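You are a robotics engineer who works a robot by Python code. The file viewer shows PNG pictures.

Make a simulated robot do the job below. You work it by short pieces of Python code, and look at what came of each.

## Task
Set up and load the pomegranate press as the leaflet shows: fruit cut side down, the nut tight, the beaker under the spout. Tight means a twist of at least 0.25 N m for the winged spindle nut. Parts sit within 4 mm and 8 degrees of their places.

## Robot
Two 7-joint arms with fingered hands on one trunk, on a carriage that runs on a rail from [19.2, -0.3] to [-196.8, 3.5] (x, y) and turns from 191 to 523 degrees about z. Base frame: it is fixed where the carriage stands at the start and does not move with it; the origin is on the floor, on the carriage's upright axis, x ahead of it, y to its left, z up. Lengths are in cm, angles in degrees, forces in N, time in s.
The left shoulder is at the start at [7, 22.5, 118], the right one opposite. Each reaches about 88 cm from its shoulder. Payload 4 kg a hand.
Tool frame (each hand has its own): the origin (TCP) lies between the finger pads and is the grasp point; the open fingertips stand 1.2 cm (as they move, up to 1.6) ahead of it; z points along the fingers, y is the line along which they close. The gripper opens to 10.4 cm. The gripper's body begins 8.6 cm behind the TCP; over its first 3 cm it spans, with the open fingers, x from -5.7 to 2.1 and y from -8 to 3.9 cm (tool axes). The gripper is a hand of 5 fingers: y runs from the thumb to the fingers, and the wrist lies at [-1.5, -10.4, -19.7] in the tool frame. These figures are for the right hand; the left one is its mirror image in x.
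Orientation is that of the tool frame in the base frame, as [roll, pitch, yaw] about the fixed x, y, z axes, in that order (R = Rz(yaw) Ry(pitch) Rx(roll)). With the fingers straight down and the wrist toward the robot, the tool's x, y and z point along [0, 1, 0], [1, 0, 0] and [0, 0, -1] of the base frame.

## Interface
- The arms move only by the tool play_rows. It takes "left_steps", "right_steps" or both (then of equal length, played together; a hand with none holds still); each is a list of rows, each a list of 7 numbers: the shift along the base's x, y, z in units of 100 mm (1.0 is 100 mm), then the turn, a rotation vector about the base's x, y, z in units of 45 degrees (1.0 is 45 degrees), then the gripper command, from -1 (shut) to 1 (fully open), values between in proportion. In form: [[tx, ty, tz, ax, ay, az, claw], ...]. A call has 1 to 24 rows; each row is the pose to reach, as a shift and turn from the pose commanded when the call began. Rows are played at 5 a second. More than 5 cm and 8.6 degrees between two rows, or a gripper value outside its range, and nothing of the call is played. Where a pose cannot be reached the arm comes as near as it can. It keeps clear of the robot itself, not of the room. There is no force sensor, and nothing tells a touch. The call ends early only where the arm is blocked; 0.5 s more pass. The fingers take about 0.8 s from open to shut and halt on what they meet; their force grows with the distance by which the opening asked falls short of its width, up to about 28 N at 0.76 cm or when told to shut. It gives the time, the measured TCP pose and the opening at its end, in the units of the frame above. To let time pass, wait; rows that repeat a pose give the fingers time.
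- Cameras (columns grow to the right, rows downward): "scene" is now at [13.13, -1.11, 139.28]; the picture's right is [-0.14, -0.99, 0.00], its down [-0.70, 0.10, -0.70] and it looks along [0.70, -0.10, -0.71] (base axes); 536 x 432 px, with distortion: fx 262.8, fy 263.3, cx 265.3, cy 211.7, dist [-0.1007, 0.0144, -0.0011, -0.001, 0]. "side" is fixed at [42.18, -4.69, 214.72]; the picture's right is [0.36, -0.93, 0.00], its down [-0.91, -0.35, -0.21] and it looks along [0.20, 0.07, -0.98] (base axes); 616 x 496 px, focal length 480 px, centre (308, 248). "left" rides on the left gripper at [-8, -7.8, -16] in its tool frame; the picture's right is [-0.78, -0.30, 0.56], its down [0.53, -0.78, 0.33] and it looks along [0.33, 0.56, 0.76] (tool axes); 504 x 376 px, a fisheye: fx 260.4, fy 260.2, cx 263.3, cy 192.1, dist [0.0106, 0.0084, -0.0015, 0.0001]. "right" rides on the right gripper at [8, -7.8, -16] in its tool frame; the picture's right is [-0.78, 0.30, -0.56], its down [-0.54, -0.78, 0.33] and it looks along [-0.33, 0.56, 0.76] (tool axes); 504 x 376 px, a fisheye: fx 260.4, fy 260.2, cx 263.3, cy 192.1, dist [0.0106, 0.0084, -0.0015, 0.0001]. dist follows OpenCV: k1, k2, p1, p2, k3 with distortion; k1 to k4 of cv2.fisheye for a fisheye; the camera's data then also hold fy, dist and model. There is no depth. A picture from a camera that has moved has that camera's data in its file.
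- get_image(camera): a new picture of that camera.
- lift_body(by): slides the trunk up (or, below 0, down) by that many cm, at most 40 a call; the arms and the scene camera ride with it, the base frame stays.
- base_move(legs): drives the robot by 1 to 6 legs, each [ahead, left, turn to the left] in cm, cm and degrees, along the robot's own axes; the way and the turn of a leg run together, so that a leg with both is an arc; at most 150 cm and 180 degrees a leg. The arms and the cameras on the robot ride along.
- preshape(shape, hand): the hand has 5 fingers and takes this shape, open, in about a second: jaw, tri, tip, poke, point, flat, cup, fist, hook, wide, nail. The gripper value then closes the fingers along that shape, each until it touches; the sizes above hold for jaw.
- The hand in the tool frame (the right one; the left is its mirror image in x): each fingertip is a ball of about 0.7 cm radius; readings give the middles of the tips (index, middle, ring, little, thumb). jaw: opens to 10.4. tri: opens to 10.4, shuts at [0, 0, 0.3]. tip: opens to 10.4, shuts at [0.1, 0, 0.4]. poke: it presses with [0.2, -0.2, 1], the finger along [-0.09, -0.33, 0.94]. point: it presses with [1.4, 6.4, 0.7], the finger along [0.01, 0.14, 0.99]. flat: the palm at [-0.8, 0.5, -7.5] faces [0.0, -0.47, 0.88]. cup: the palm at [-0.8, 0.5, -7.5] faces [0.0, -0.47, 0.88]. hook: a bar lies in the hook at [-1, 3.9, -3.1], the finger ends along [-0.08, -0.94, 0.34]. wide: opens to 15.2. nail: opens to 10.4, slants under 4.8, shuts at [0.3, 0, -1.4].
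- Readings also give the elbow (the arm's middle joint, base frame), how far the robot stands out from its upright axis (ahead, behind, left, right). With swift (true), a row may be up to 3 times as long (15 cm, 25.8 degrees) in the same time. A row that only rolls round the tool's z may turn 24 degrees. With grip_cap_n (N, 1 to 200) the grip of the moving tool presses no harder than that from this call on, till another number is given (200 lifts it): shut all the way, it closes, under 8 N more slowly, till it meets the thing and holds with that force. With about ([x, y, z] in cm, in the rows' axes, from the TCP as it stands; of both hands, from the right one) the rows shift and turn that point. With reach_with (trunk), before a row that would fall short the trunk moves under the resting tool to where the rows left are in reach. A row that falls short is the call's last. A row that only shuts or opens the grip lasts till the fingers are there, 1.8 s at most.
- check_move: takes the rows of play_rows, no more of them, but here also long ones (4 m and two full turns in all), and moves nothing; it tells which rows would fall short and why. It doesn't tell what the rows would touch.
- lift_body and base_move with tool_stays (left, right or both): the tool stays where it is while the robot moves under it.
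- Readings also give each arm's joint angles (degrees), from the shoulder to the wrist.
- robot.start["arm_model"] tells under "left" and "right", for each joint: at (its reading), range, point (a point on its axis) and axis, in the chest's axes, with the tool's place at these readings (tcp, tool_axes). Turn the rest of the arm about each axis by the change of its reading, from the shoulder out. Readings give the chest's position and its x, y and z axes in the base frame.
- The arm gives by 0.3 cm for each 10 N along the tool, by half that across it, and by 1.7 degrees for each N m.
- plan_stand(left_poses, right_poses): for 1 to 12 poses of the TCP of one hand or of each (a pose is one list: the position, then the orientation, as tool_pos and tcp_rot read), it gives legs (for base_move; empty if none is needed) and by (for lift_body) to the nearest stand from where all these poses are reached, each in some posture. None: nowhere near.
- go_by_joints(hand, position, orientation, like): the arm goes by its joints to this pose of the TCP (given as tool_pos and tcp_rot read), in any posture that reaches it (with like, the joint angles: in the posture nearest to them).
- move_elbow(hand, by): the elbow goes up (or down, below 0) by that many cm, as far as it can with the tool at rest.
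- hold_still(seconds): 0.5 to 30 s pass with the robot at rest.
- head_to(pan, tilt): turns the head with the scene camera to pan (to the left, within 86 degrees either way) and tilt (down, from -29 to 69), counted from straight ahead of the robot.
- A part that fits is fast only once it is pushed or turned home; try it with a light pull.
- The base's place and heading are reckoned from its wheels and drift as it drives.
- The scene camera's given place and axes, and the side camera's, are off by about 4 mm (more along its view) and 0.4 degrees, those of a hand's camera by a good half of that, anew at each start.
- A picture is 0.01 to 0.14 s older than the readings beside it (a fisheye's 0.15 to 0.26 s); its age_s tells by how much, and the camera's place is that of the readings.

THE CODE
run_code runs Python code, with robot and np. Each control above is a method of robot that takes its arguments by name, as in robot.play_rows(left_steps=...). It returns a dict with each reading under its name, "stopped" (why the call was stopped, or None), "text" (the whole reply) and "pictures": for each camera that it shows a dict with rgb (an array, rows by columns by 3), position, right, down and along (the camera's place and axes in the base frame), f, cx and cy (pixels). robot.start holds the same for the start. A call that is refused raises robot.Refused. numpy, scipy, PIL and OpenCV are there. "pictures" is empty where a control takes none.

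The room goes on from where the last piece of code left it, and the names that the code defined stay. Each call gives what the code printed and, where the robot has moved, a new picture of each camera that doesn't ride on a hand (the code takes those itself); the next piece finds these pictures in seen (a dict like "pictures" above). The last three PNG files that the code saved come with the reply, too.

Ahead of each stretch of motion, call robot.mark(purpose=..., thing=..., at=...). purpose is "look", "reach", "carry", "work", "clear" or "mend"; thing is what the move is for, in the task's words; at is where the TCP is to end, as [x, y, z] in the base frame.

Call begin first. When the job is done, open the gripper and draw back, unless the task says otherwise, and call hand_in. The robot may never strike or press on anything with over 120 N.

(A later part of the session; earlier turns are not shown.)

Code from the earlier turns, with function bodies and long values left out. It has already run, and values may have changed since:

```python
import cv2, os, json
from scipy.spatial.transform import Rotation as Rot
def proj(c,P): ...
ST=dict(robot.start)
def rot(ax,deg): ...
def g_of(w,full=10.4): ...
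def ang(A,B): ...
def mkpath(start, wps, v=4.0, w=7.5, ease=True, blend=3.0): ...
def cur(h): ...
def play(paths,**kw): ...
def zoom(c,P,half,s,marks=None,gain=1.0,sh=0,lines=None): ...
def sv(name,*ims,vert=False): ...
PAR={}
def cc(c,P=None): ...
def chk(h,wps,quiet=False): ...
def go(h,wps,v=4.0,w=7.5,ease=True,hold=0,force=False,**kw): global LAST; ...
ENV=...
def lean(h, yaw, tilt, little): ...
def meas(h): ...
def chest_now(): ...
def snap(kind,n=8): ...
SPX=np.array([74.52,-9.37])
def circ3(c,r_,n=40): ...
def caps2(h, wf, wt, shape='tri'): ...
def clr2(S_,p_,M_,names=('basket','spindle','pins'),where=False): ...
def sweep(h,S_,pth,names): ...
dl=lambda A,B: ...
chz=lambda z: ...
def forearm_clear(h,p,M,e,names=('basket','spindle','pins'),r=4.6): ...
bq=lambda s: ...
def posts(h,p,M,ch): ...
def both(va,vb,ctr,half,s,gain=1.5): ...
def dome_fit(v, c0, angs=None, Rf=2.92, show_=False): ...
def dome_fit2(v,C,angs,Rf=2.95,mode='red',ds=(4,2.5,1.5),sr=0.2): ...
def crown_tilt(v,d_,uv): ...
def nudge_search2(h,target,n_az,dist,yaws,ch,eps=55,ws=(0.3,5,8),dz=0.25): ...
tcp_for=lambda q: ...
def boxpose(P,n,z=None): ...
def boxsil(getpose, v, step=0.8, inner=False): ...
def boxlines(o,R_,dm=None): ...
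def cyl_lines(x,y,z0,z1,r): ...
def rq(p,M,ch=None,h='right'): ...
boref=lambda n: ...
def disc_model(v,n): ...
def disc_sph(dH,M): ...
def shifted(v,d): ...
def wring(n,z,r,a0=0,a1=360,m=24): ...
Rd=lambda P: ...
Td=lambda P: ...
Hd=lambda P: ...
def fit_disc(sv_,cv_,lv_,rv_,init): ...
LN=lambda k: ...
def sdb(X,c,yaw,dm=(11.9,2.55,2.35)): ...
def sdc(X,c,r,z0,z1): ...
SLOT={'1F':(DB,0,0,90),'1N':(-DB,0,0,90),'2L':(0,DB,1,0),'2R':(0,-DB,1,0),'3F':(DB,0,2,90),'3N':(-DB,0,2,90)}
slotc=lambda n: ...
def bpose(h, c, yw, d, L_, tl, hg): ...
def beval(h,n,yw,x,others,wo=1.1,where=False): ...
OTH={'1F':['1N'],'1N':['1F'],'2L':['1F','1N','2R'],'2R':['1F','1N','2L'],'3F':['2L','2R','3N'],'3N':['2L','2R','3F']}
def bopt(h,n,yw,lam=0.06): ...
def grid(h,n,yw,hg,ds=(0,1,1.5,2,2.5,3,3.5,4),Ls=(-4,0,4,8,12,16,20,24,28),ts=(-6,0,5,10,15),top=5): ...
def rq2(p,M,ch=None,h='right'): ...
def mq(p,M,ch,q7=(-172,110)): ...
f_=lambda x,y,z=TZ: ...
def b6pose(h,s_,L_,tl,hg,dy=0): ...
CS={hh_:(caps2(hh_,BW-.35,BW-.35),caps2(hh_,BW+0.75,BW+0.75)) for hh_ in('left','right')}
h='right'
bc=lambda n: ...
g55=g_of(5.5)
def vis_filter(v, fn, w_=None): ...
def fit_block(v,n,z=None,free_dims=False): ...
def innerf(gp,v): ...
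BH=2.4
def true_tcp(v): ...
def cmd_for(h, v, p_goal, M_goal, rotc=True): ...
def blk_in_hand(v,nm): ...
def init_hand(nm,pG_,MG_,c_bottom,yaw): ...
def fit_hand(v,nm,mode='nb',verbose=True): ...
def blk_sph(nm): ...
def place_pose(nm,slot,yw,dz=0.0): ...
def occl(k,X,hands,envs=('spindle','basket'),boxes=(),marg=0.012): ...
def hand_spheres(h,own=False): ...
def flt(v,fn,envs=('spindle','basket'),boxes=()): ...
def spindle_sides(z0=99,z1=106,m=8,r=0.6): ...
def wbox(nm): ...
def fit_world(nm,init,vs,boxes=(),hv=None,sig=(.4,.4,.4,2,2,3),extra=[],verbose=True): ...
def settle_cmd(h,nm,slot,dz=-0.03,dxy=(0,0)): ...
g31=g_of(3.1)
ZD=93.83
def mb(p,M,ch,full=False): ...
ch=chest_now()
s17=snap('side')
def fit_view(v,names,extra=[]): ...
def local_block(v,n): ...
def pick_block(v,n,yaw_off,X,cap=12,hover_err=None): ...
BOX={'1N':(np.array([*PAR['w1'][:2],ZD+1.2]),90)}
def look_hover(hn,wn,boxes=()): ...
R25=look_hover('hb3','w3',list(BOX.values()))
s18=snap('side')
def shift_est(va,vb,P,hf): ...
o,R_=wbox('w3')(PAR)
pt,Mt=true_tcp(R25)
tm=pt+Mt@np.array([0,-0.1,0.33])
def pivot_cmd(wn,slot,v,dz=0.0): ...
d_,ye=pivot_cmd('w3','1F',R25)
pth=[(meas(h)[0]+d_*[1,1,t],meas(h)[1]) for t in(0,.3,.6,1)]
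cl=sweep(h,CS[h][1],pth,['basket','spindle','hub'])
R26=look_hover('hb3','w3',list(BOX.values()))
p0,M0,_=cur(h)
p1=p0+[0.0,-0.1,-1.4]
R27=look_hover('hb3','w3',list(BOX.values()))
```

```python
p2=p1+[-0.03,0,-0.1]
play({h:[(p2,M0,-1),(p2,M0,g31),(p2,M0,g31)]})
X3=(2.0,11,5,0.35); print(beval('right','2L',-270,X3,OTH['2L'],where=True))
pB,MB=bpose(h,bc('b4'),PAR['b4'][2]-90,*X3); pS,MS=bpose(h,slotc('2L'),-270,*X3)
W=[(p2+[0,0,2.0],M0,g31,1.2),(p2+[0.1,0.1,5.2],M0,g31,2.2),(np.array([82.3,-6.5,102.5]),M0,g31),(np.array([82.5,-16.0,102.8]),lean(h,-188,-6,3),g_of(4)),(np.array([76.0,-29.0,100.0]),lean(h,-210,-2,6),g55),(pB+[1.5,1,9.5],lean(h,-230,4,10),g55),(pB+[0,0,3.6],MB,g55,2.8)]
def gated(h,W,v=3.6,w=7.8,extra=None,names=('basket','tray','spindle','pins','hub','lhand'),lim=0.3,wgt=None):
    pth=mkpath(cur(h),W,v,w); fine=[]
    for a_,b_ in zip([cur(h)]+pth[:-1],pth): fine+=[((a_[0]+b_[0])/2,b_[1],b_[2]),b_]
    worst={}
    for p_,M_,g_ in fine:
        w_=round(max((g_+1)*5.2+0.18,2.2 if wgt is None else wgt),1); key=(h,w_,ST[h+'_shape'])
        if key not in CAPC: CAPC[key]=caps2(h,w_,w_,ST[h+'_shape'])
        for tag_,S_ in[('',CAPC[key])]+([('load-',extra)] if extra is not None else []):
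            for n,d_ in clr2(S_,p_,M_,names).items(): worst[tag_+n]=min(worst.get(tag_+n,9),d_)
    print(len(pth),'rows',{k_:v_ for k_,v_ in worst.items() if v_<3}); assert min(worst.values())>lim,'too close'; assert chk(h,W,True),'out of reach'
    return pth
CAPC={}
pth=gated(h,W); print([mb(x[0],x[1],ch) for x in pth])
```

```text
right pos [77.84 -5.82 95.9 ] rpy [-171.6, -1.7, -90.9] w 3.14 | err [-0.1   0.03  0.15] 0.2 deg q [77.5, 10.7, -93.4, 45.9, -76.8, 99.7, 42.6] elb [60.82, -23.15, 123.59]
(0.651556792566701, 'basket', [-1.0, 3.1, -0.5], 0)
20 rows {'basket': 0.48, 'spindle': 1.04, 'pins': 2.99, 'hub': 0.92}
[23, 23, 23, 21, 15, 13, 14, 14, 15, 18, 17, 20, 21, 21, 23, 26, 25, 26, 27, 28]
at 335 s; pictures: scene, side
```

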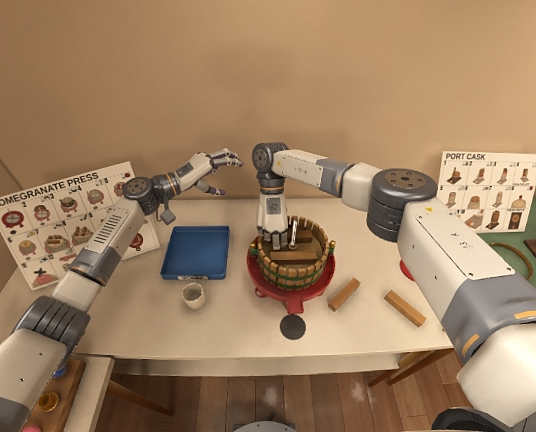

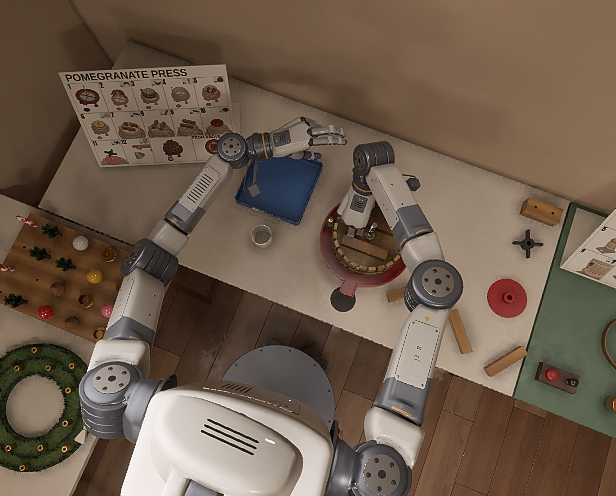

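```python
def play_marked(h,pth,n_clear,thing_a,thing_b,at_b,hold=1):
    robot.mark(purpose='clear',thing=thing_a,at=pth[n_clear-1][0].round(1).tolist()); play({h:pth[:n_clear]})
    robot.mark(purpose='reach',thing=thing_b,at=np.round(at_b,1).tolist()); play({h:pth[n_clear:]+[pth[-1]]*hold})
play_marked(h,pth,6,'block','block',pB)
R28=snap('right'); c20=snap('scene'); s19=snap('side')
def verify(slots,vs,known=()):
    ims=[]; LN=[]
    for n in slots:
        z=ZD+BH*SLOT[n][2]; others=[(slotc(m),SLOT[m][3]) for m in list(slots)+list(known) if m!=n and SLOT[m][2]>=SLOT[n][2]]
        init=PAR.get('s'+n,np.array([*slotc(n)[:2],z,0,0,SLOT[n][3]]))
        print(n,end=' '); fit_world('s'+n,[*init[:2],z,0,0,SLOT[n][3]],vs,boxes=others,sig=(.4,.4,.08,.5,.5,3),verbose=False); LN+=boxlines(*wbox('s'+n)(PAR))
    return [zoom(cc(v),[*SPX,96],38,7.5,gain=1.25,lines=LN) for v in vs]
sv('b.png',*verify(['1N','1F'],[s19,c20]))
nm=local_block(R28,'b4'); sv('a.png',zoom(cc(R28),(240,200),(200,160),2.6,gain=1.2,lines=boxlines(*boxpose(PAR,nm))))
```

```text
right pos [ 82.26  -9.68 102.72] rpy [-172.3, -1.8, -93.7] w 3.19 | err [-0.11  0.01  0.12] 0.3 deg q [83.7, 8.7, -92.3, 32.4, -75.7, 108.4, 35.2] elb [61.45, -21.41, 127.68]
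right pos [ 63.39 -40.55  85.38] rpy [175.0, -11.0, -141.8] w 5.22 | err [ 0.12  0.1  -0.26] 0.1 deg q [59.7, 56.8, -92.8, 56.9, -59.1, 90.5, 53.2] elb [47.84, -47.52, 121.01]
1N rel [-3.44  0.12 -0.01] [ 0.1 -0.1 89.4]
1F rel [3.58 0.21 0.02] [-0.2  0.  89.9]
zoom origin (331, 197) s 7.5
zoom origin (254, 206) s 7.5
b4a [  61.48  -42.16 -143.13] +- [0.02 0.01 0.19]
edges Ri266:47/0.26
zoom origin (40, 40) s 2.6
at 341 s; pictures: scene, side, b.png, a.png
```

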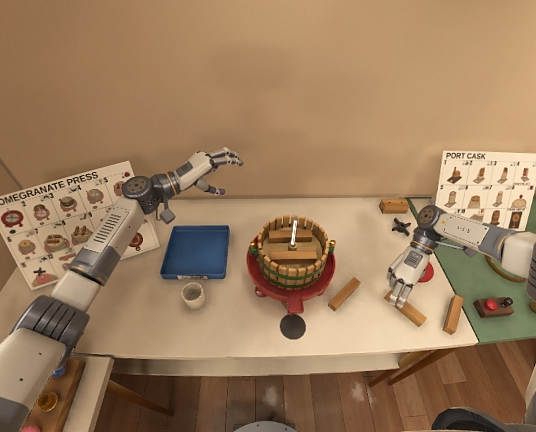

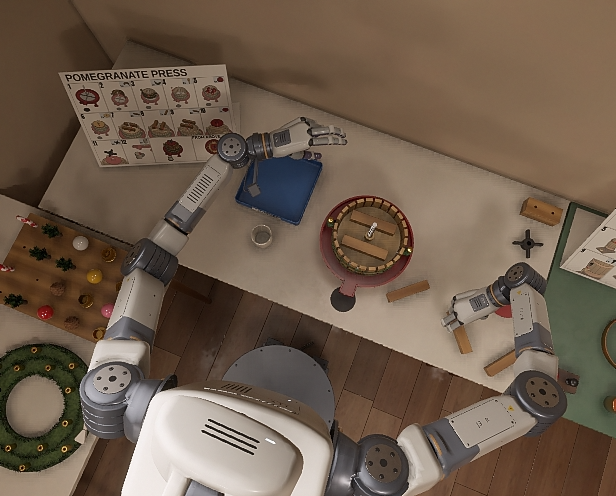

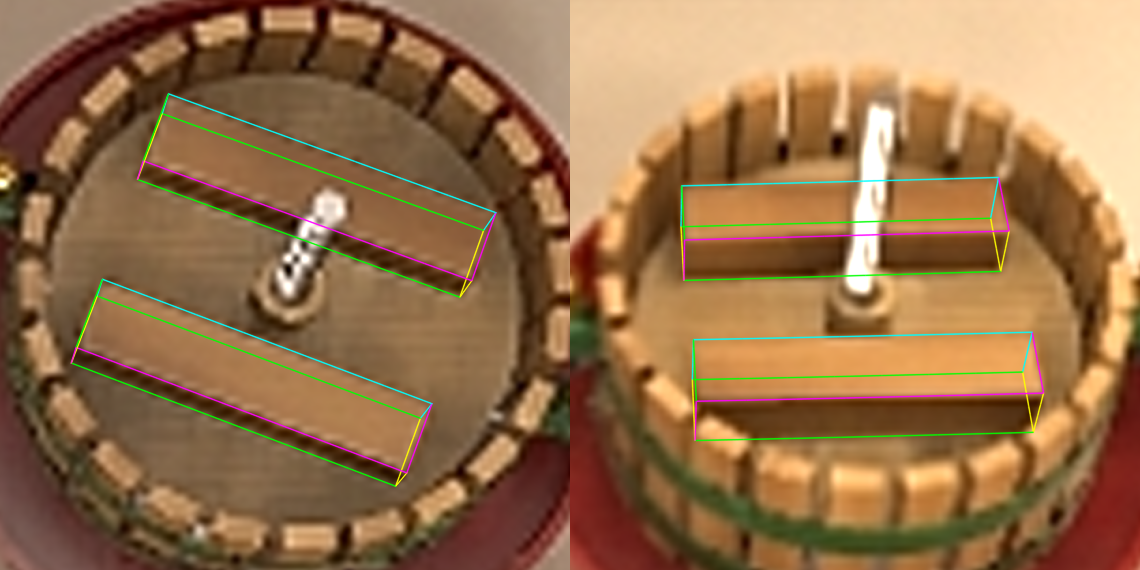

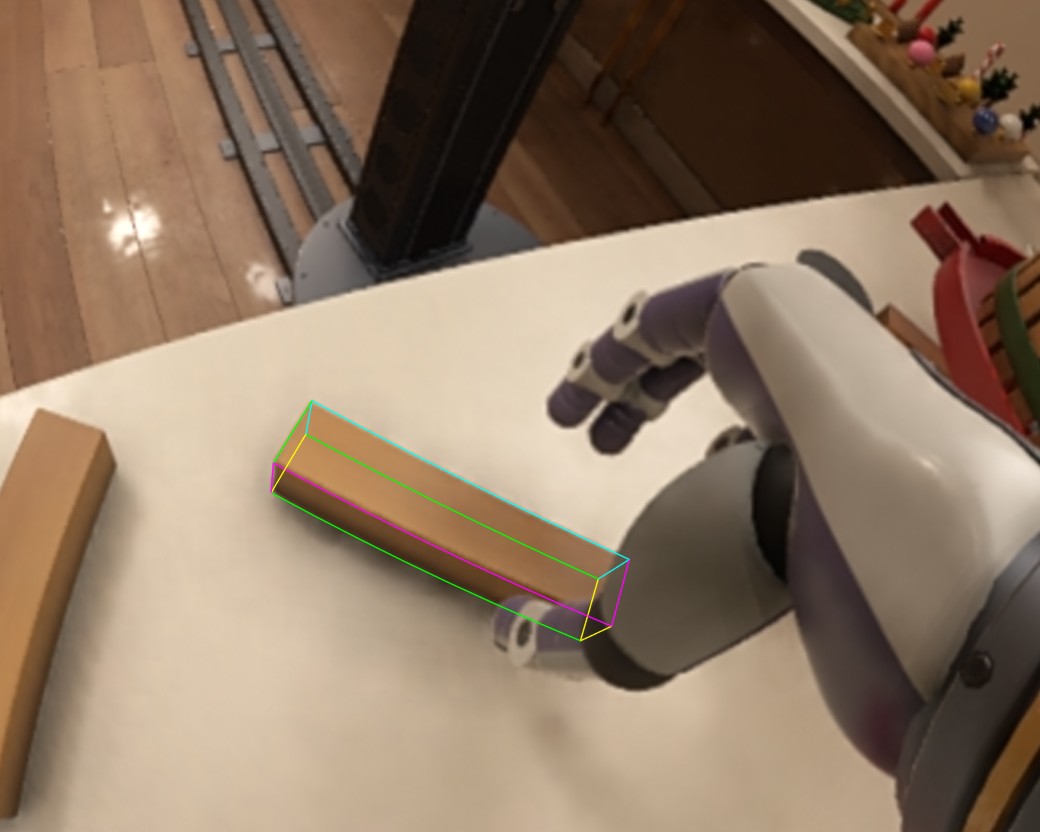

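```python
R29,im=pick_block(R28,'b4',-90,X3); sv('c.png',im)
BOX={n:(np.array([*PAR['s'+n][:2],ZD+1.2]),90) for n in('1N','1F')}
ENV['stack']=lambda X:np.min([sdb(X,c_,yw,(11.84,2.55,2.4)) for c_,yw in BOX.values()],0)
PAR['hb4'][3:5]=0
pS,MS=place_pose('hb4','2L',-270); off=np.array([-0.08,-0.2,0]); print(pS,ang(MS,lean(h,-270,X3[2],X3[1])))
p0,M0,_=cur(h)
W=[(p0+[0,0,3],M0,-1,1.8),(np.array([68.0,-34.0,95.0]),lean(h,-245,5,11),-1),(np.array([79.0,-21.0,104.0]),lean(h,-266,5,11),-1),(np.array([85.3,-12.5,105.0]),MS,-1),(np.array([84.5,-5.5,104.0]),MS,-1),(pS+off+[0.8,0.3,4.5],MS,-1,3.0),(pS+off+[0,0,1.1],MS,-1,1.6)]
NM=('basket','tray','spindle','pins','hub','lhand','stack')
pth=gated(h,W,3.5,7.5,blk_sph('hb4'),NM); print([mb(x[0],x[1],ch) for x in pth])
```

```text
b4a [  61.48  -42.16 -143.13] +- [0.02 0.01 0.19]
edges Ri266:47/0.26
shift [-0.19 -0.35 -3.44]
right pos [ 62.98 -40.81  82.18] rpy [174.9, -11.0, -142.5] w 3.74 | err [-0.11  0.19 -0.02] 0.3 deg q [56.3, 53.3, -92.8, 50.3, -58.6, 89.1, 49.4] elb [48.25, -46.2, 118.54]
right pos [ 62.97 -40.83  82.2 ] rpy [175.0, -11.0, -142.5] w 2.08 | err [-0.12  0.17  0.  ] 0.3 deg q [56.3, 53.3, -92.8, 50.3, -58.6, 89.1, 49.4] elb [48.25, -46.2, 118.54]
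[[ 0.95  1.65  0.41]
 [-0.78  1.7   0.35]
 [ 0.   -1.96  0.26]]
expected [ 1.56 -0.35  2.38  0.    0.    0.  ]
hb4 [ 1.67 -0.36  2.4   0.81  0.15  0.28] +- [0.02 0.03 0.05 0.33 0.46 0.33]
edges Ri269:36/0.19 Ri269:15/0.32
zoom origin (102, 122) s 4
[76.62 -5.64 98.29] 0.5645269006122882
22 rows {'basket': 1.74, 'spindle': 0.79, 'hub': 2.86, 'stack': 2.07, 'load-basket': 0.98, 'load-spindle': 1.49, 'load-hub': 1.97, 'load-stack': 1.1}
[30, 28, 27, 27, 28, 29, 30, 31, 33, 34, 36, 37, 37, 39, 39, 40, 44, 46, 50, 49, 50, 51]
at 343 s; pictures: scene, side, c.png
```

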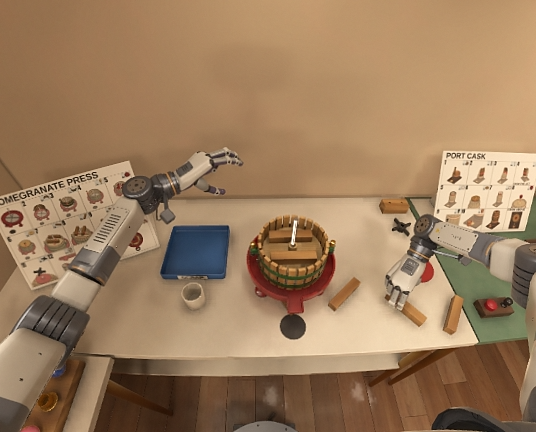

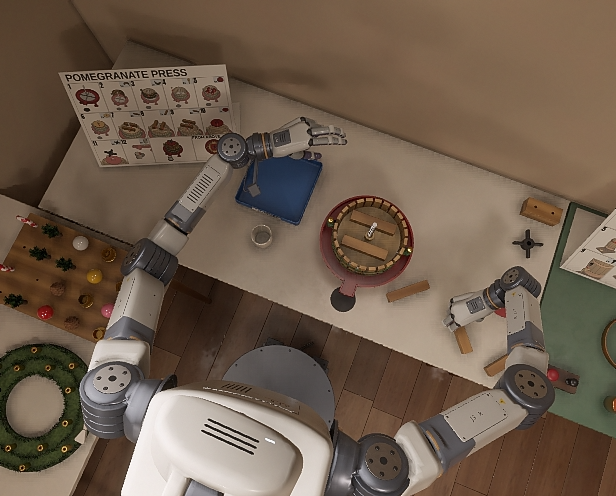

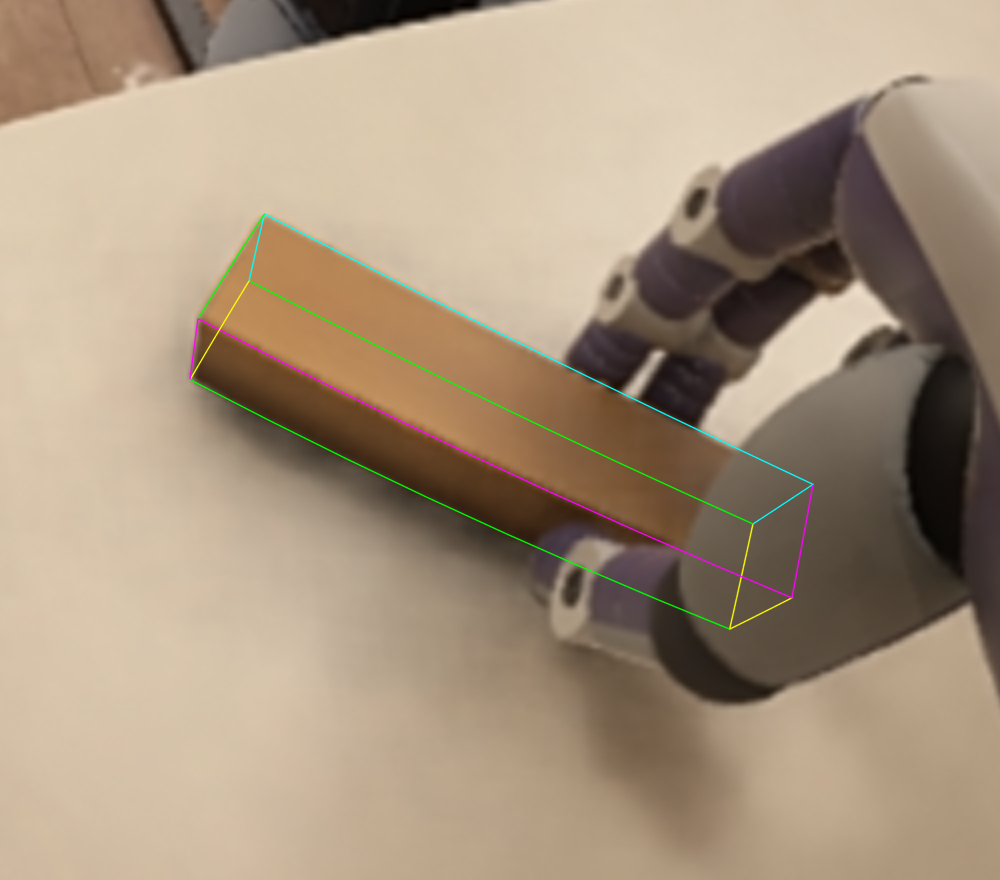

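```python
robot.mark(purpose='carry',thing='block',at=pS.round(1).tolist())
play({h:pth+[pth[-1]]})
R30=look_hover('hb4','w4'); print(pivot_cmd('w4','2L',R30))
```

```text
right pos [76.46 -5.7  99.49] rpy [175.0, -11.0, -179.7] w 1.89 | err [-0.08  0.14  0.1 ] 0.0 deg q [76.5, 35.7, -91.1, 71.6, -55.0, 60.9, 120.6] elb [57.27, -37.36, 124.6]
[[ 0.95  1.65  0.41]
 [-0.88  1.51  0.36]
 [ 0.08 -1.97  0.29]]
hb4 [ 1.76 -0.38  2.43 -0.62  0.57  0.9 ] +- [0.04 0.05 0.13 0.5  1.61 0.79]
edges Ri270:14/0.15 Ri270:15/0.15
zoom origin (100, 122) s 4
w4 [  74.51   -5.8    97.45    0.29    1.88 -180.13] +- [0.03 0.03 0.12 0.46 0.6  0.24]
edges Ri270:33/0.21 Ri270:12/0.30 Ri270:13/0.38 Ri270:5/0.33 Si272:36/0.19 Si272:5/0.14 Sc271:48/0.18 Sc271:28/0.22
rel [-0.01  3.57  3.62] [   0.3    1.9 -180.1]
true-read [0.04 0.05 0.14]
zoom origin (80, 110) s 4
zoom origin (320, 192) s 8
zoom origin (243, 206) s 8
(array([ 0.07, -0.01, -1.28]), np.float64(-0.12563369261014454))
at 348 s; pictures: scene, side, a.png, b.png
```

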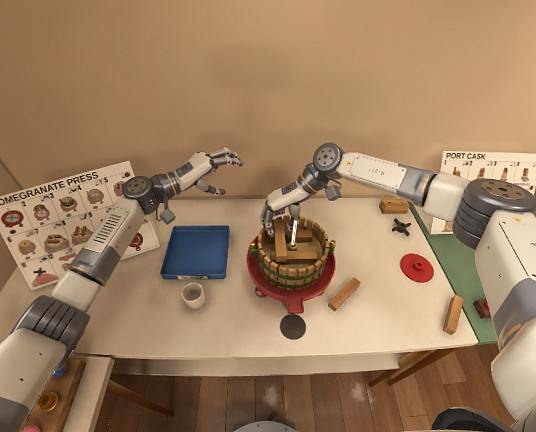

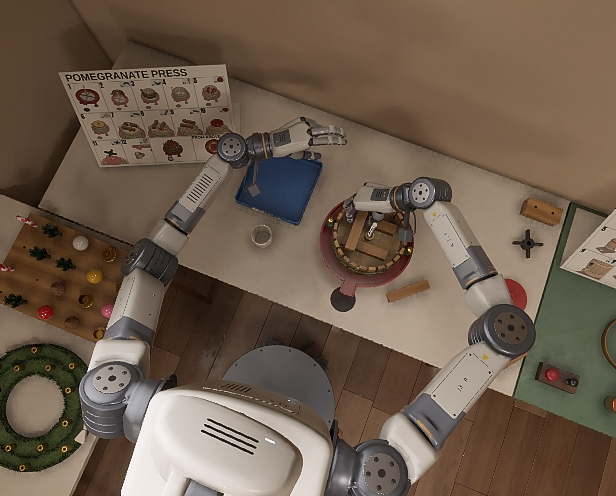

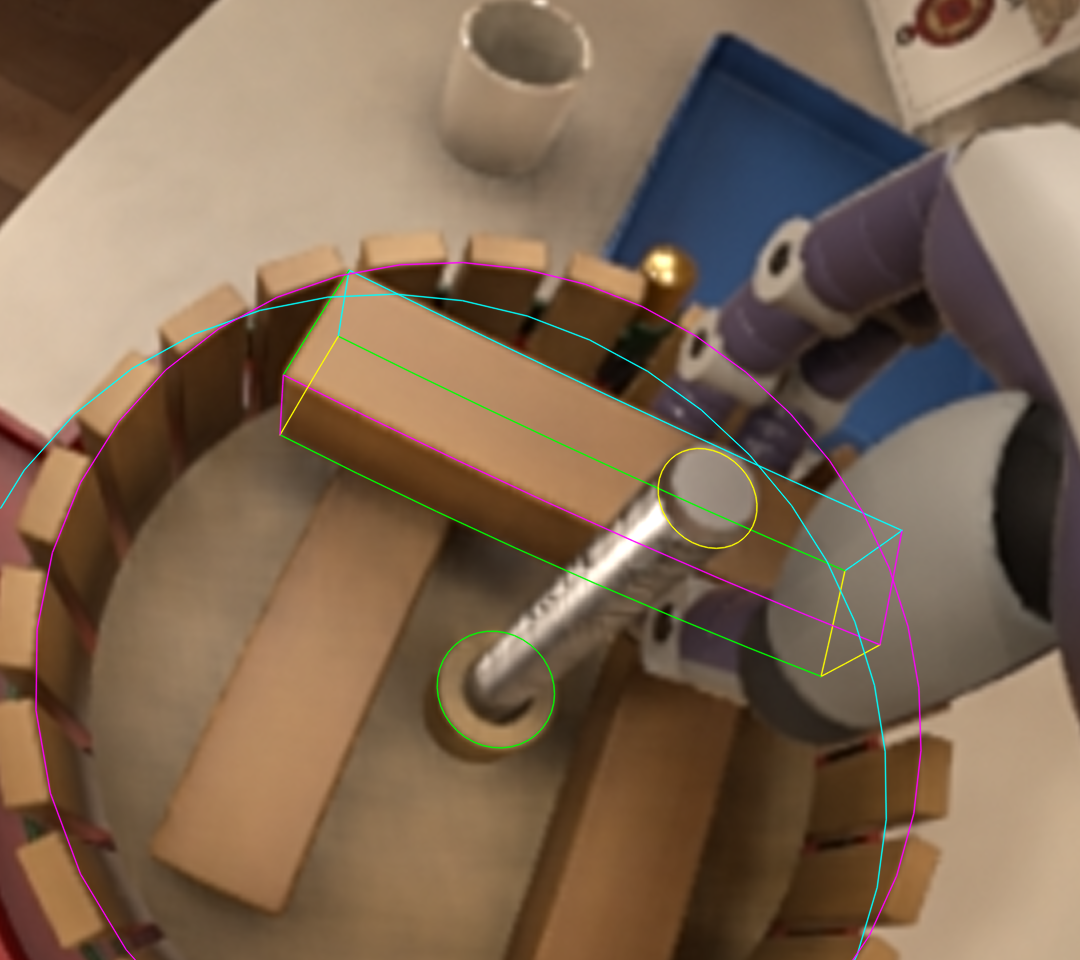

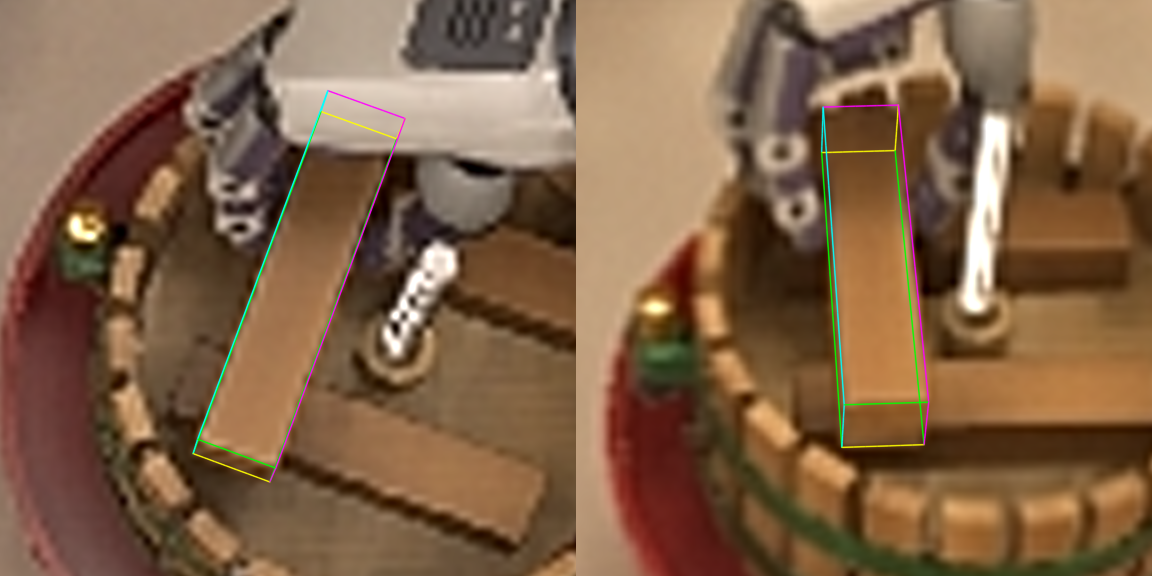

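```python
def set_down(wn,slot,v,bias=(0,-0.04,0.0),dz=0.0):
    d_,ye=pivot_cmd(wn,slot,v,dz); p0,M0,_=cur(h); pm=meas(h)[0]; M1=rot('z',-ye)@M0; p1=p0+d_+bias
    go(h,[(p1+[0,0,0.35],M1,-1,0.6),(p1,M1,-1,0.3)],hold=0)
    play({h:[(p1,M1,g31),(p1,M1,g31)]}); return p1,M1
p2,M0=set_down('w4','2L',R30,bias=(-0.02,-0.04,0.0))
BOX['2L']=(slotc('2L'),0)
X4=(3.1,4,0,0.35); print(beval('right','2R',-270,X4,OTH['2R'],where=True))
pB,MB=bpose(h,bc('b1'),PAR['b1'][2]+90,*X4); pS,MS=bpose(h,slotc('2R'),-270,*X4)
W=[(p2+[0,0,1.8],M0,g31,1.2),(p2+[1.5,0.2,4.5],M0,g31,2.2),(np.array([80.5,-9.5,103.0]),lean(h,-270,3,9),g31),(np.array([79.5,-19.0,102.5]),lean(h,-278,2,7),g_of(4)),(np.array([73.0,-29.0,96.0]),lean(h,-302,0,5),g55),(pB+[0.3,-0.5,7],lean(h,-318,0,4),g55),(pB+[0,0,3.6],MB,g55,2.6)]
pth=gated(h,W,names=NM,lim=0.15); print([mb(x[0],x[1],ch,True)[:2] for x in pth[-6:]])
print(chk(h,W+[(pB,MB,g55),(pB+[0.5,-0.5,5],MB,-1),(np.array([74.,-27,95]),lean(h,-295,0,4),-1),(np.array([77.,-20,103]),MS,-1),(pS+[0,0,4],MS,-1),(pS,MS,-1)]))
```

```text
right pos [76.56 -5.74 98.47] rpy [174.9, -11.0, -179.7] w 1.93 | err [-0.03  0.15  0.37] 0.2 deg q [75.4, 35.2, -91.0, 70.2, -54.9, 60.6, 119.2] elb [57.27, -37.13, 124.1]
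right pos [76.57 -5.96 98.08] rpy [174.9, -11.1, -179.7] w 2.99 | err [-0.02 -0.07 -0.02] 0.2 deg q [75.1, 35.3, -91.1, 70.2, -55.0, 60.5, 119.1] elb [57.35, -37.21, 123.78]
(0.8287800689378678, '1F', [-1.0, 1.8, 0.4], 0)
16 rows {'basket': 0.82, 'tray': 2.0, 'spindle': 0.84, 'pins': 1.46, 'hub': 1.78, 'stack': 0.35}
[(42, [82, 67, -104, 90, -58, 43, 129]), (37, [79, 71, -105, 94, -63, 37, 135]), (24, [71, 72, -101, 98, -75, 30, 148]), (10, [21, 67, -43, 101, -100, 40, 162]), (5, [19, 66, -44, 100, -105, 36, 166]), (8, [9, 59, -30, 99, -110, 42, 164])]
every row is in reach
True
at 351 s; pictures: scene, side
```

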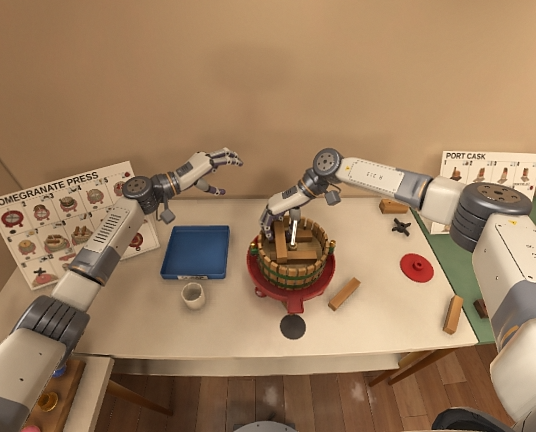

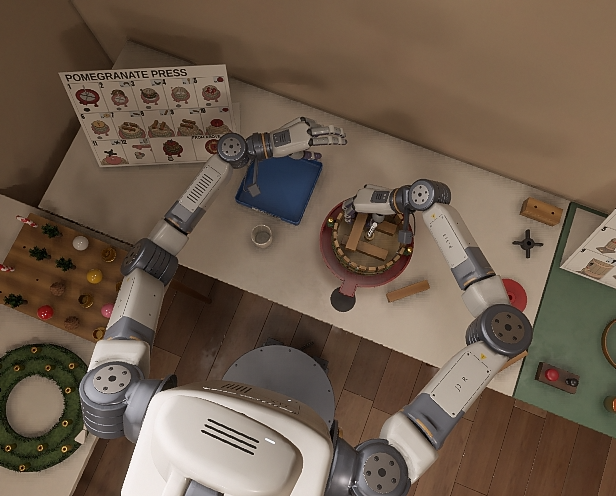

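```python
for X in[(2.6,10,6,.35),(2.6,8,8,.35),(2.8,6,9,.35),(2.4,14,6,.35),(2.8,4,10,.35)]:
    p,M=bpose(h,bc('b1'),PAR['b1'][2]+90,*X); print(X,np.round(beval('right','2R',-270,X,OTH['2R'],where=True)[0],2),beval('right','2R',-270,X,OTH['2R'],where=True)[1:],[mb(p+[0,0,dz],M,ch,True)[:2] for dz in(0,4,8)])
```

```text
(2.6, 10, 6, 0.35) 0.73 ('1F', [0.0, -2.4, 0.2], 0) [(44, [48, 67, -92, 90, -54, 13, 128]), (30, [53, 72, -93, 96, -65, 15, 142]), (20, [59, 75, -95, 101, -72, 18, 151])]
(2.6, 8, 8, 0.35) 0.65 ('1F', [0.0, -2.4, 0.2], 0) [(49, [46, 68, -91, 91, -51, 9, 123]), (30, [51, 72, -92, 97, -67, 11, 141]), (20, [84, 73, -127, 103, -50, 7, 133])]
(2.8, 6, 9, 0.35) 0.6 ('1F', [0.0, -2.4, 0.2], 0) [(48, [45, 68, -90, 92, -53, 7, 123]), (27, [72, 71, -119, 98, -12, 3, 91]), (20, [84, 74, -127, 104, -59, 5, 139])]
(2.4, 14, 6, 0.35) 0.67 ('spindle', [0.8, 3.0, -1.0], 0) [(54, [49, 67, -92, 87, -40, 17, 117]), (42, [54, 71, -94, 93, -51, 18, 130]), (32, [60, 75, -96, 99, -58, 20, 140])]
(2.8, 4, 10, 0.35) 0.56 ('1F', [0.0, -2.4, 0.2], 0) [(43, [44, 69, -90, 94, -59, 4, 128]), (16, [9, 66, -40, 100, -97, 23, 155]), (11, [6, 69, -33, 105, -100, 27, 161])]
at 351 s; pictures: none, as the robot has not moved
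```

```python
X4=(2.55,14,5,0.35); print(beval('right','2R',-270,X4,OTH['2R'],where=True))
pB,MB=bpose(h,bc('b1'),PAR['b1'][2]+90,*X4); pS,MS=bpose(h,slotc('2R'),-270,*X4)
W=[(p2+[0,0.12,1.8],M0,g31,1.2),(p2+[1.5,0.3,4.5],M0,g31,2.2),(np.array([80.5,-9.5,103.0]),lean(h,-270,4,11),g31),(np.array([79.8,-19.5,103.0]),lean(h,-278,4,12),g_of(4)),(np.array([73.0,-30.0,95.5]),lean(h,-302,5,14),g55),(pB+[0.5,-0.8,7],lean(h,-317,5,14),g55),(pB+[0,0,3.6],MB,g55,2.6)]
pth=gated(h,W,names=NM,lim=0.15); print([mb(x[0],x[1],ch) for x in pth])
play_marked(h,pth,4,'block','block',pB)
R31=snap('right'); c21=snap('scene'); s20=snap('side')
sv('b.png',*verify(['2L','1N','1F'],[s20,c21]))
nm=local_block(R31,'b1'); sv('a.png',zoom(cc(R31),(220,190),(210,180),2.5,gain=1.3,lines=boxlines(*boxpose(PAR,nm))+boxlines(*boxpose(PAR,'b6'))))
```

```text
(0.7700837238548455, '1F', [0.0, -2.4, 0.2], 0)
16 rows {'basket': 0.81, 'tray': 2.15, 'spindle': 0.84, 'pins': 2.1, 'hub': 1.79, 'stack': 0.37}
[52, 51, 50, 48, 46, 46, 47, 46, 50, 51, 50, 49, 43, 43, 40, 39]
right pos [ 78.93  -7.   102.71] rpy [175.5, -11.1, -179.2] w 2.99 | err [-0.06  0.05 -0.04] 0.3 deg q [79.6, 34.5, -89.8, 66.4, -53.6, 66.7, 119.3] elb [58.29, -37.02, 126.17]
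right pos [ 68.9  -27.23  85.46] rpy [174.8, -13.9, 130.6] w 5.29 | err [ 0.11  0.02 -0.18] 0.2 deg q [54.1, 69.9, -94.5, 92.2, -51.8, 18.3, 131.3] elb [41.67, -51.96, 122.88]
2L rel [0.22 3.41 2.43] [-0.6 -0.2  0.1]
1N rel [-3.46  0.15  0.04] [-0.   0.1 89.8]
1F rel [3.56 0.2  0.03] [-0.1  0.  89.8]
zoom origin (331, 197) s 7.5
zoom origin (254, 206) s 7.5
b1a [ 66.97 -25.27 -50.61] +- [0.01 0.02 0.2 ]
edges Ri273:46/0.13
zoom origin (10, 10) s 2.5
at 355 s; pictures: scene, side, b.png, a.png
```

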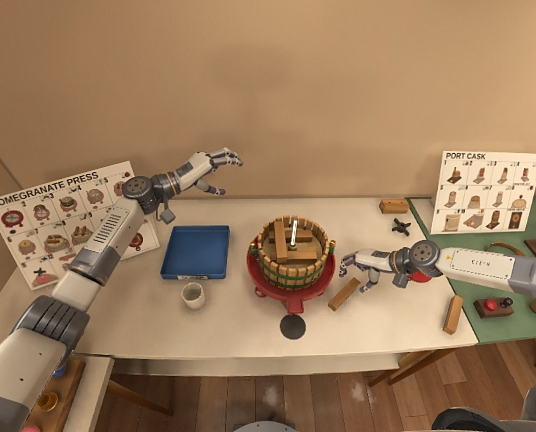

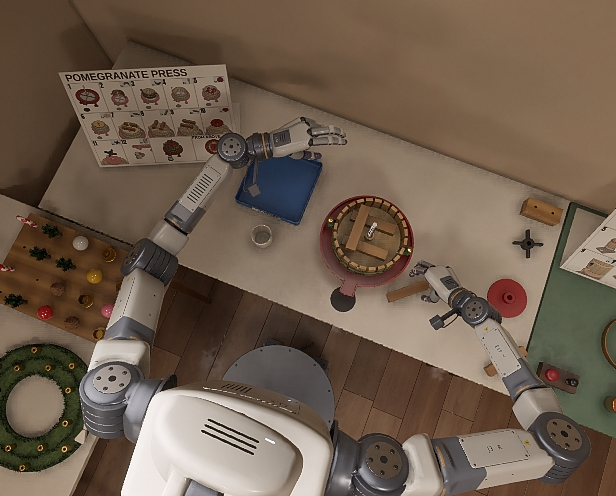

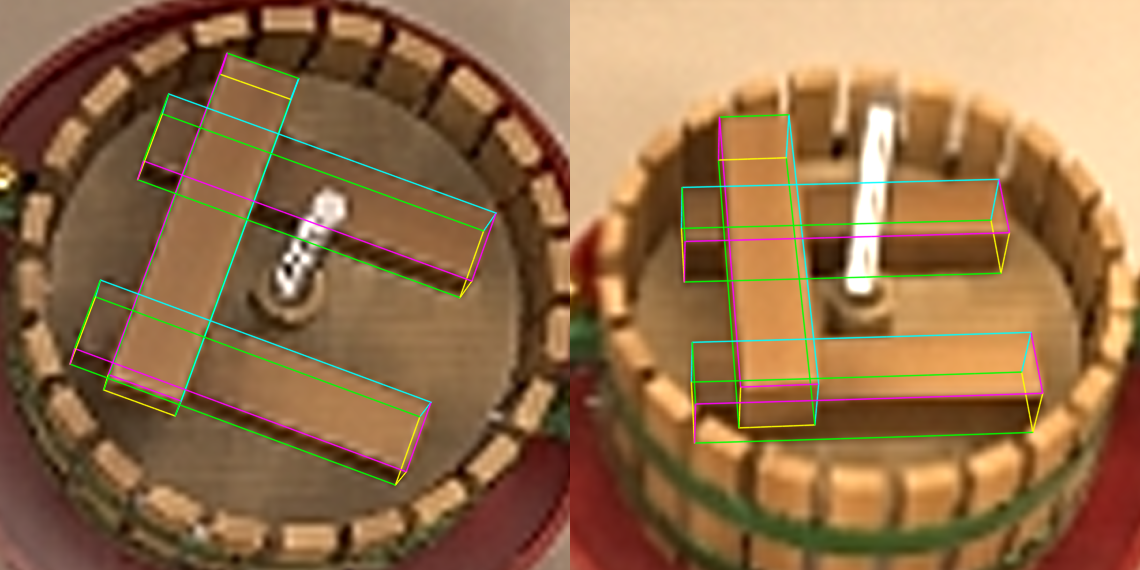

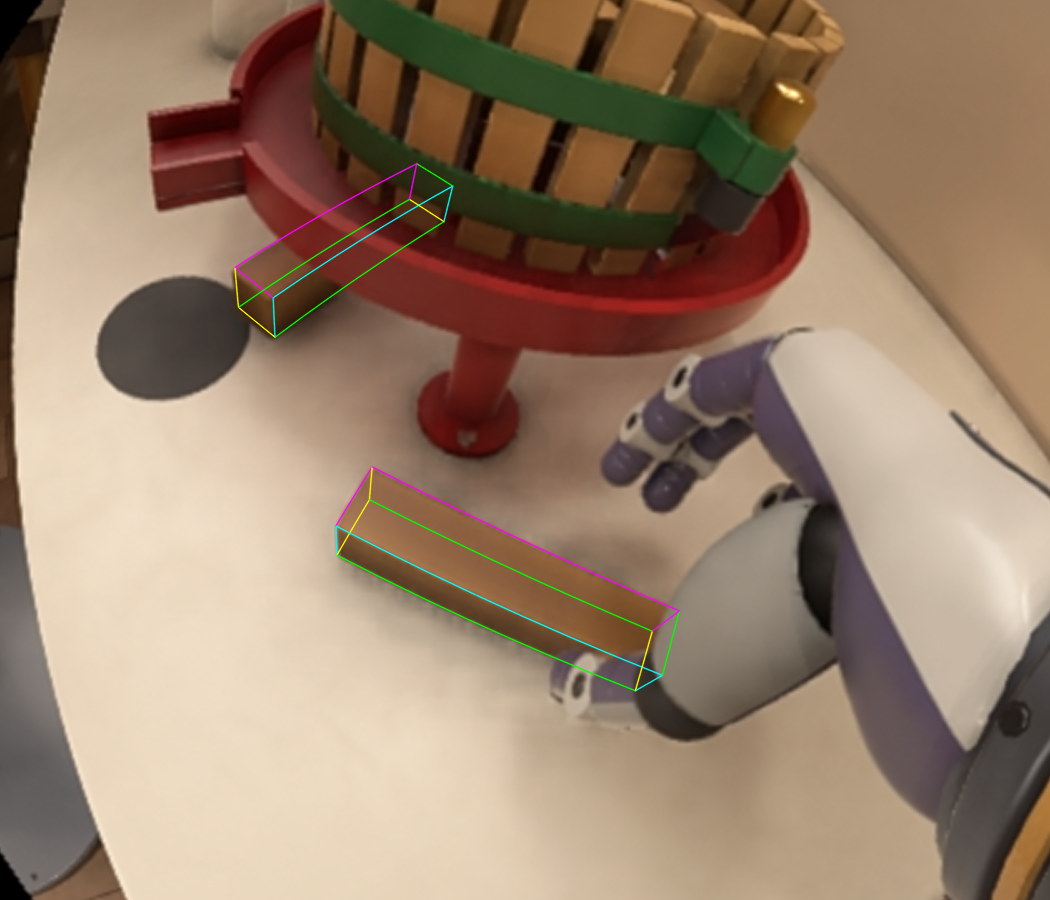

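```python
import inspect
print(h, meas('right'), meas('left')[0]); print(BOX, SLOT, NM, X4)
print({k:PAR[k].round(2) for k in PAR if k[0] in 'bsh' and len(k)<7})
```

```text
right (array([ 68.9 , -27.23,  85.46]), array([[-0.63,  0.77, -0.09],
       [ 0.74,  0.63,  0.24],
       [ 0.24,  0.09, -0.97]])) [ 87.76   6.81 108.98]
{'1N': (array([71.08, -9.25, 95.03]), 90), '1F': (array([78.1 , -9.16, 95.03]), 90), '2L': (array([74.52, -5.81, 97.43]), 0)} {'1F': (3.56, 0, 0, 90), '1N': (-3.56, 0, 0, 90), '2L': (0, 3.56, 1, 0), '2R': (0, -3.56, 1, 0), '3F': (3.56, 0, 2, 90), '3N': (-3.56, 0, 2, 90)} ('basket', 'tray', 'spindle', 'pins', 'hub', 'lhand', 'stack') (2.55, 14, 5, 0.35)
{'stand0': array([-0.03, -0.18,  0.02]), 'stand1': array([0., 0., 0.]), 'hb': array([98.92,  8.8 ,  5.79]), 'hd': array([ 8.52,  0.81,  9.44, 14.73]), 'hg': array([103.6 , -27.15, 178.  ]), 'steel': array([74.52, -9.32,  8.3 , 89.17]), 'steelb': array([88.58]), 'h6': array([ 72.98, -10.94,  90.85,  -2.82,   1.4 , 166.14]), 'b6': array([67.7 , -7.25, 27.5 ]), 'stand2': array([-0.09, -0.09,  0.08]), 'hole': array([74.61,  1.19, 95.58]), 'stand3': array([-0.  , -0.06,  0.2 ]), 'stand4': array([-0.  , -0.17, -0.01]), 'sp': array([ 74.52,  -9.37,   0.5 , 106.33]), 'stc': array([74.28, -9.55]), 'stand5': array([-0.02, -0.05,  0.  ]), 'b1': array([ 67.14, -25.2 , -50.4 ]), 'b2': array([ 58.78, -26.2 , -85.59]), 'b3': array([ 74.4 , -38.92, -53.44]), 'b4': array([  61.61,  -41.88, -142.78]), 'b5': array([ 58.45, -55.94, -39.69]), 'bd': array([11.84,  2.55,  2.4 ]), 'stand6': array([-0.06, -0.21,  0.05]), 'hb7': array([ 82.54, -22.73,  83.4 ,   0.71]), 'hb8': array([ 82.58, -22.59,  83.29,   0.71]), 'b2a': array([ 58.37, -26.44, -85.99]), 'h2': array([ 3.17, -0.03,  1.69, -1.35, -1.66,  0.04]), 'b3a': array([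 74.4 , -39.12, -54.53]), 'sc_': array([1.]), 'hb3': array([ 3.44,  0.22,  2.26,  4.7 ,  2.03, -0.29]), 's1N': array([71.06, -9.22, 93.87, -0.03,  0.12, 89.77]), 's1F': array([78.08, -9.17, 93.86, -0.09,  0.03, 89.83]), 'b4a': array([  61.48,  -42.16, -143.13]), 'hb4': array([ 1.76, -0.38,  2.43, -0.62,  0.57,  0.9 ]), 's2L': array([74.74, -5.96, 96.26, -0.56, -0.19,  0.09]), 'b1a': array([ 66.97, -25.27, -50.61])}
at 355 s; pictures: none, as the robot has not moved
```

```python
h='right'
robot.mark(purpose='reach',thing='wooden block',at=bpose(h,bc('b1a'),PAR['b1a'][2]+90,*X4)[0].round(1).tolist())
R32,im=pick_block(R31,'b1',90,X4); sv('a.png',im); print(PAR['hb1'].round(2), ST['right_opening'] if 'right_opening' in ST else [k for k in ST if 'open' in k])
```

```text
b1a [ 66.97 -25.27 -50.61] +- [0.01 0.02 0.2 ]
edges Ri273:46/0.13
shift [-0.24 -0.08 -3.49]
right pos [ 68.62 -27.37  82.18] rpy [174.9, -14.0, 130.7] w 3.75 | err [ 0.07 -0.03  0.04] 0.1 deg q [47.2, 66.7, -89.9, 87.0, -46.3, 18.2, 122.9] elb [42.16, -51.24, 120.68]
right pos [ 68.6  -27.38  82.17] rpy [174.9, -14.0, 130.7] w 2.29 | err [ 0.05 -0.04  0.03] 0.1 deg q [47.2, 66.8, -90.0, 87.1, -46.3, 18.1, 122.9] elb [42.16, -51.24, 120.68]
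[[ 0.89  1.67  0.43]
 [-0.97  1.81  0.38]
 [-0.01 -1.89  0.33]]
expected [ 2.1  -0.09  2.62  0.    0.    0.  ]
hb1 [ 2.09 -0.26  2.6   0.22 -0.06  0.01] +- [0.02 0.02 0.05 0.32 0.46 0.31]
edges Ri276:39/0.17 Ri276:16/0.17
zoom origin (95, 118) s 4
[ 2.09 -0.26  2.6   0.22 -0.06  0.01] []
at 357 s; pictures: scene, side, a.png
```

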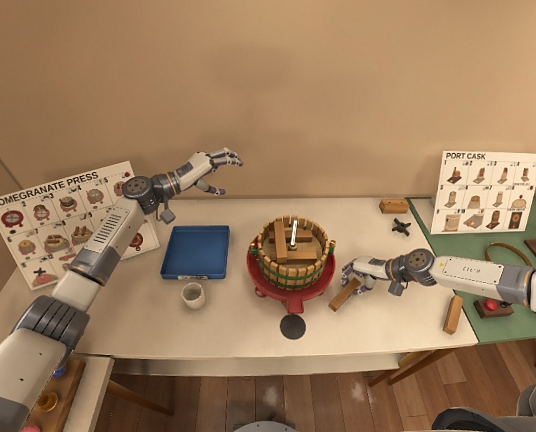

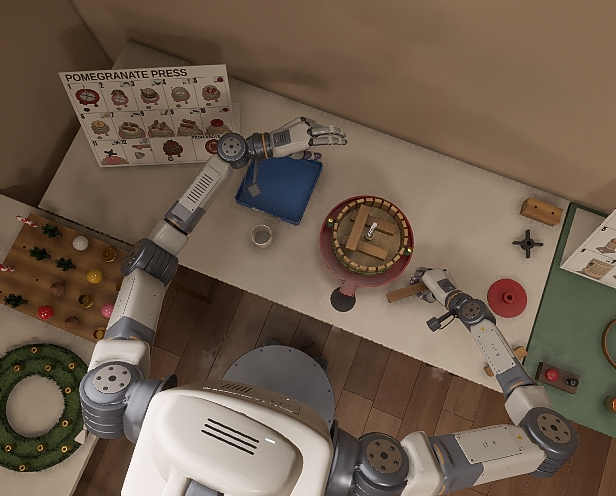

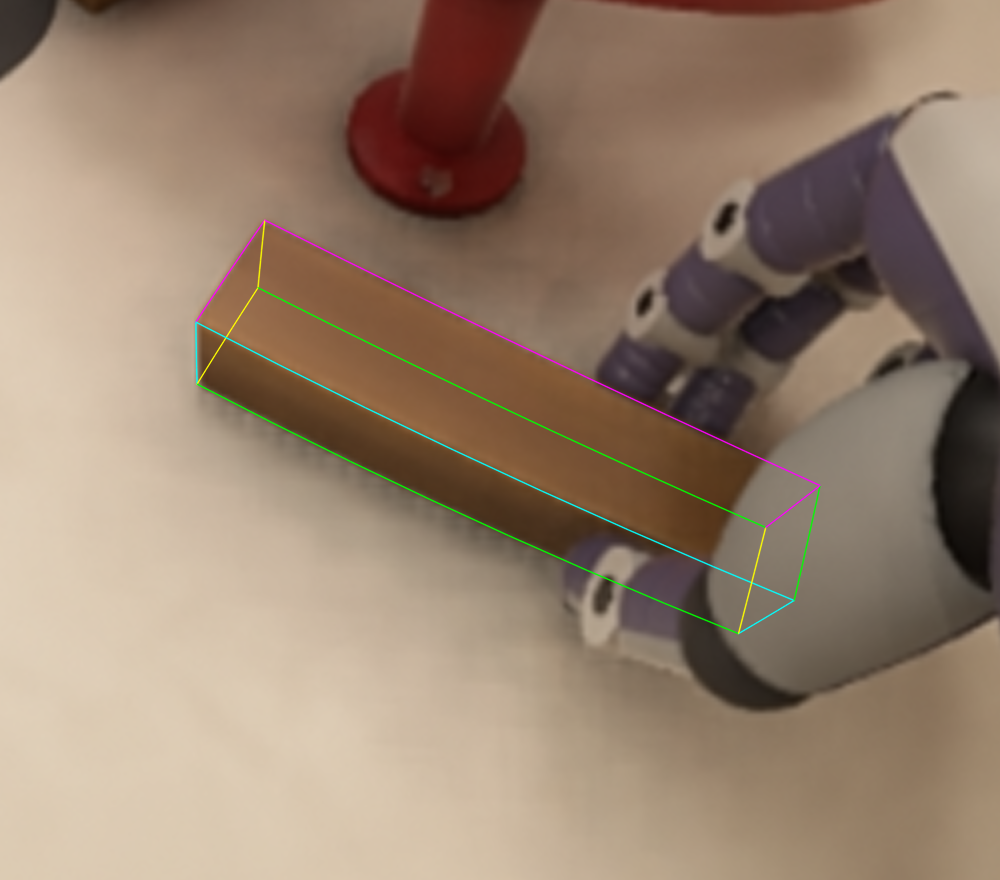

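```python
PAR['hb1'][3:5]=0
pS,MS=place_pose('hb1','2R',-270); off=np.array([-0.1,-0.2,0]); print(pS.round(2),Rot.from_matrix(MS).as_euler('xyz',degrees=True).round(1))
p0,M0,_=cur(h)
yawM=lambda yw:rot('z',yw+270)@MS
W=[(p0+[0.3,-0.4,3],M0,-1,2.2),(np.array([73.5,-27.5,95.]),yawM(-297),-1),(np.array([76.8,-21,103]),yawM(-275),-1),(pS+off+[0,-0.6,5.0],MS,-1,2.8),(pS+off+[0,0,1.1],MS,-1,1.6)]
try:
    pth=gated(h,W,3.5,7.5,blk_sph('hb1'),NM)
except AssertionError as e: print(e)
for w_ in W: print(mb(w_[0],w_[1],chest_now(),True))
```

```text
[ 77.18 -12.84  98.26] [ 174.9  -14.  -178.6]
14 rows {'basket': 1.82, 'tray': 2.64, 'spindle': 0.91, 'pins': 1.7, 'stack': 2.02, 'load-basket': 0.81, 'load-tray': 2.48, 'load-spindle': 1.89, 'load-pins': 1.57, 'load-hub': 2.2, 'load-stack': 1.1}
(43, [53, 70, -94, 91, -50, 19, 129], [41, -52, 123])
(52, [62, 65, -83, 80, -52, 53, 120], [45, -51, 124])
(44, [85, 50, -101, 69, -42, 70, 110], [53, -45, 129])
(44, [82, 42, -95, 69, -47, 70, 114], [56, -41, 128])
(46, [78, 40, -94, 66, -48, 68, 111], [56, -40, 125])
at 357 s; pictures: scene, side
```

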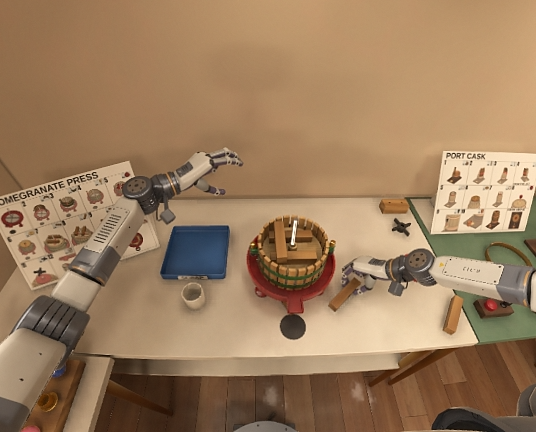

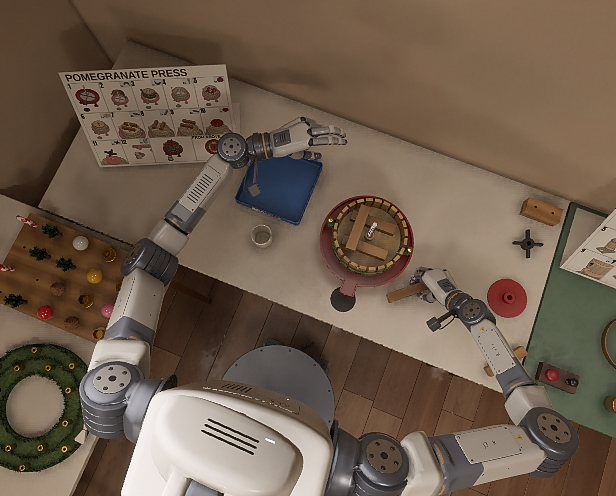

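```python
robot.mark(purpose='carry',thing='wooden block',at=(pS+off).round(1).tolist())
play({h:pth+[pth[-1]]})
R33=look_hover('hb1','w5',boxes=[BOX['2L']])
```

```text
right pos [ 77.09 -13.11  99.26] rpy [175.0, -14.0, -178.6] w 2.15 | err [ 0.01 -0.07 -0.1 ] 0.2 deg q [75.2, 40.6, -88.7, 66.2, -51.9, 70.5, 113.1] elb [55.86, -39.95, 124.22]
[[ 0.76  1.68  0.41]
 [-0.86  1.69  0.25]
 [-0.01 -1.89  0.33]]
hb1 [ 1.99 -0.27  2.54  1.05 -1.45  0.65] +- [0.03 0.04 0.12 0.52 1.42 0.71]
edges Ri277:14/0.15 Ri277:16/0.22
zoom origin (98, 119) s 4
w5 [ 74.52 -13.09  97.29  -0.21  -2.84   0.37] +- [0.03 0.02 0.08 0.41 0.46 0.23]
edges Ri277:40/0.20 Ri277:16/0.15 Ri277:14/0.28 Ri277:26/0.22 Si279:37/0.45 Si279:24/0.19 Sc278:36/0.15 Sc278:24/0.13
rel [-0.   -3.72  3.46] [-0.2 -2.8  0.4]
true-read [ 0.1  -0.04  0.48]
zoom origin (80, 110) s 4
zoom origin (348, 202) s 8
zoom origin (271, 205) s 8
at 361 s; pictures: scene, side, a.png, b.png
```

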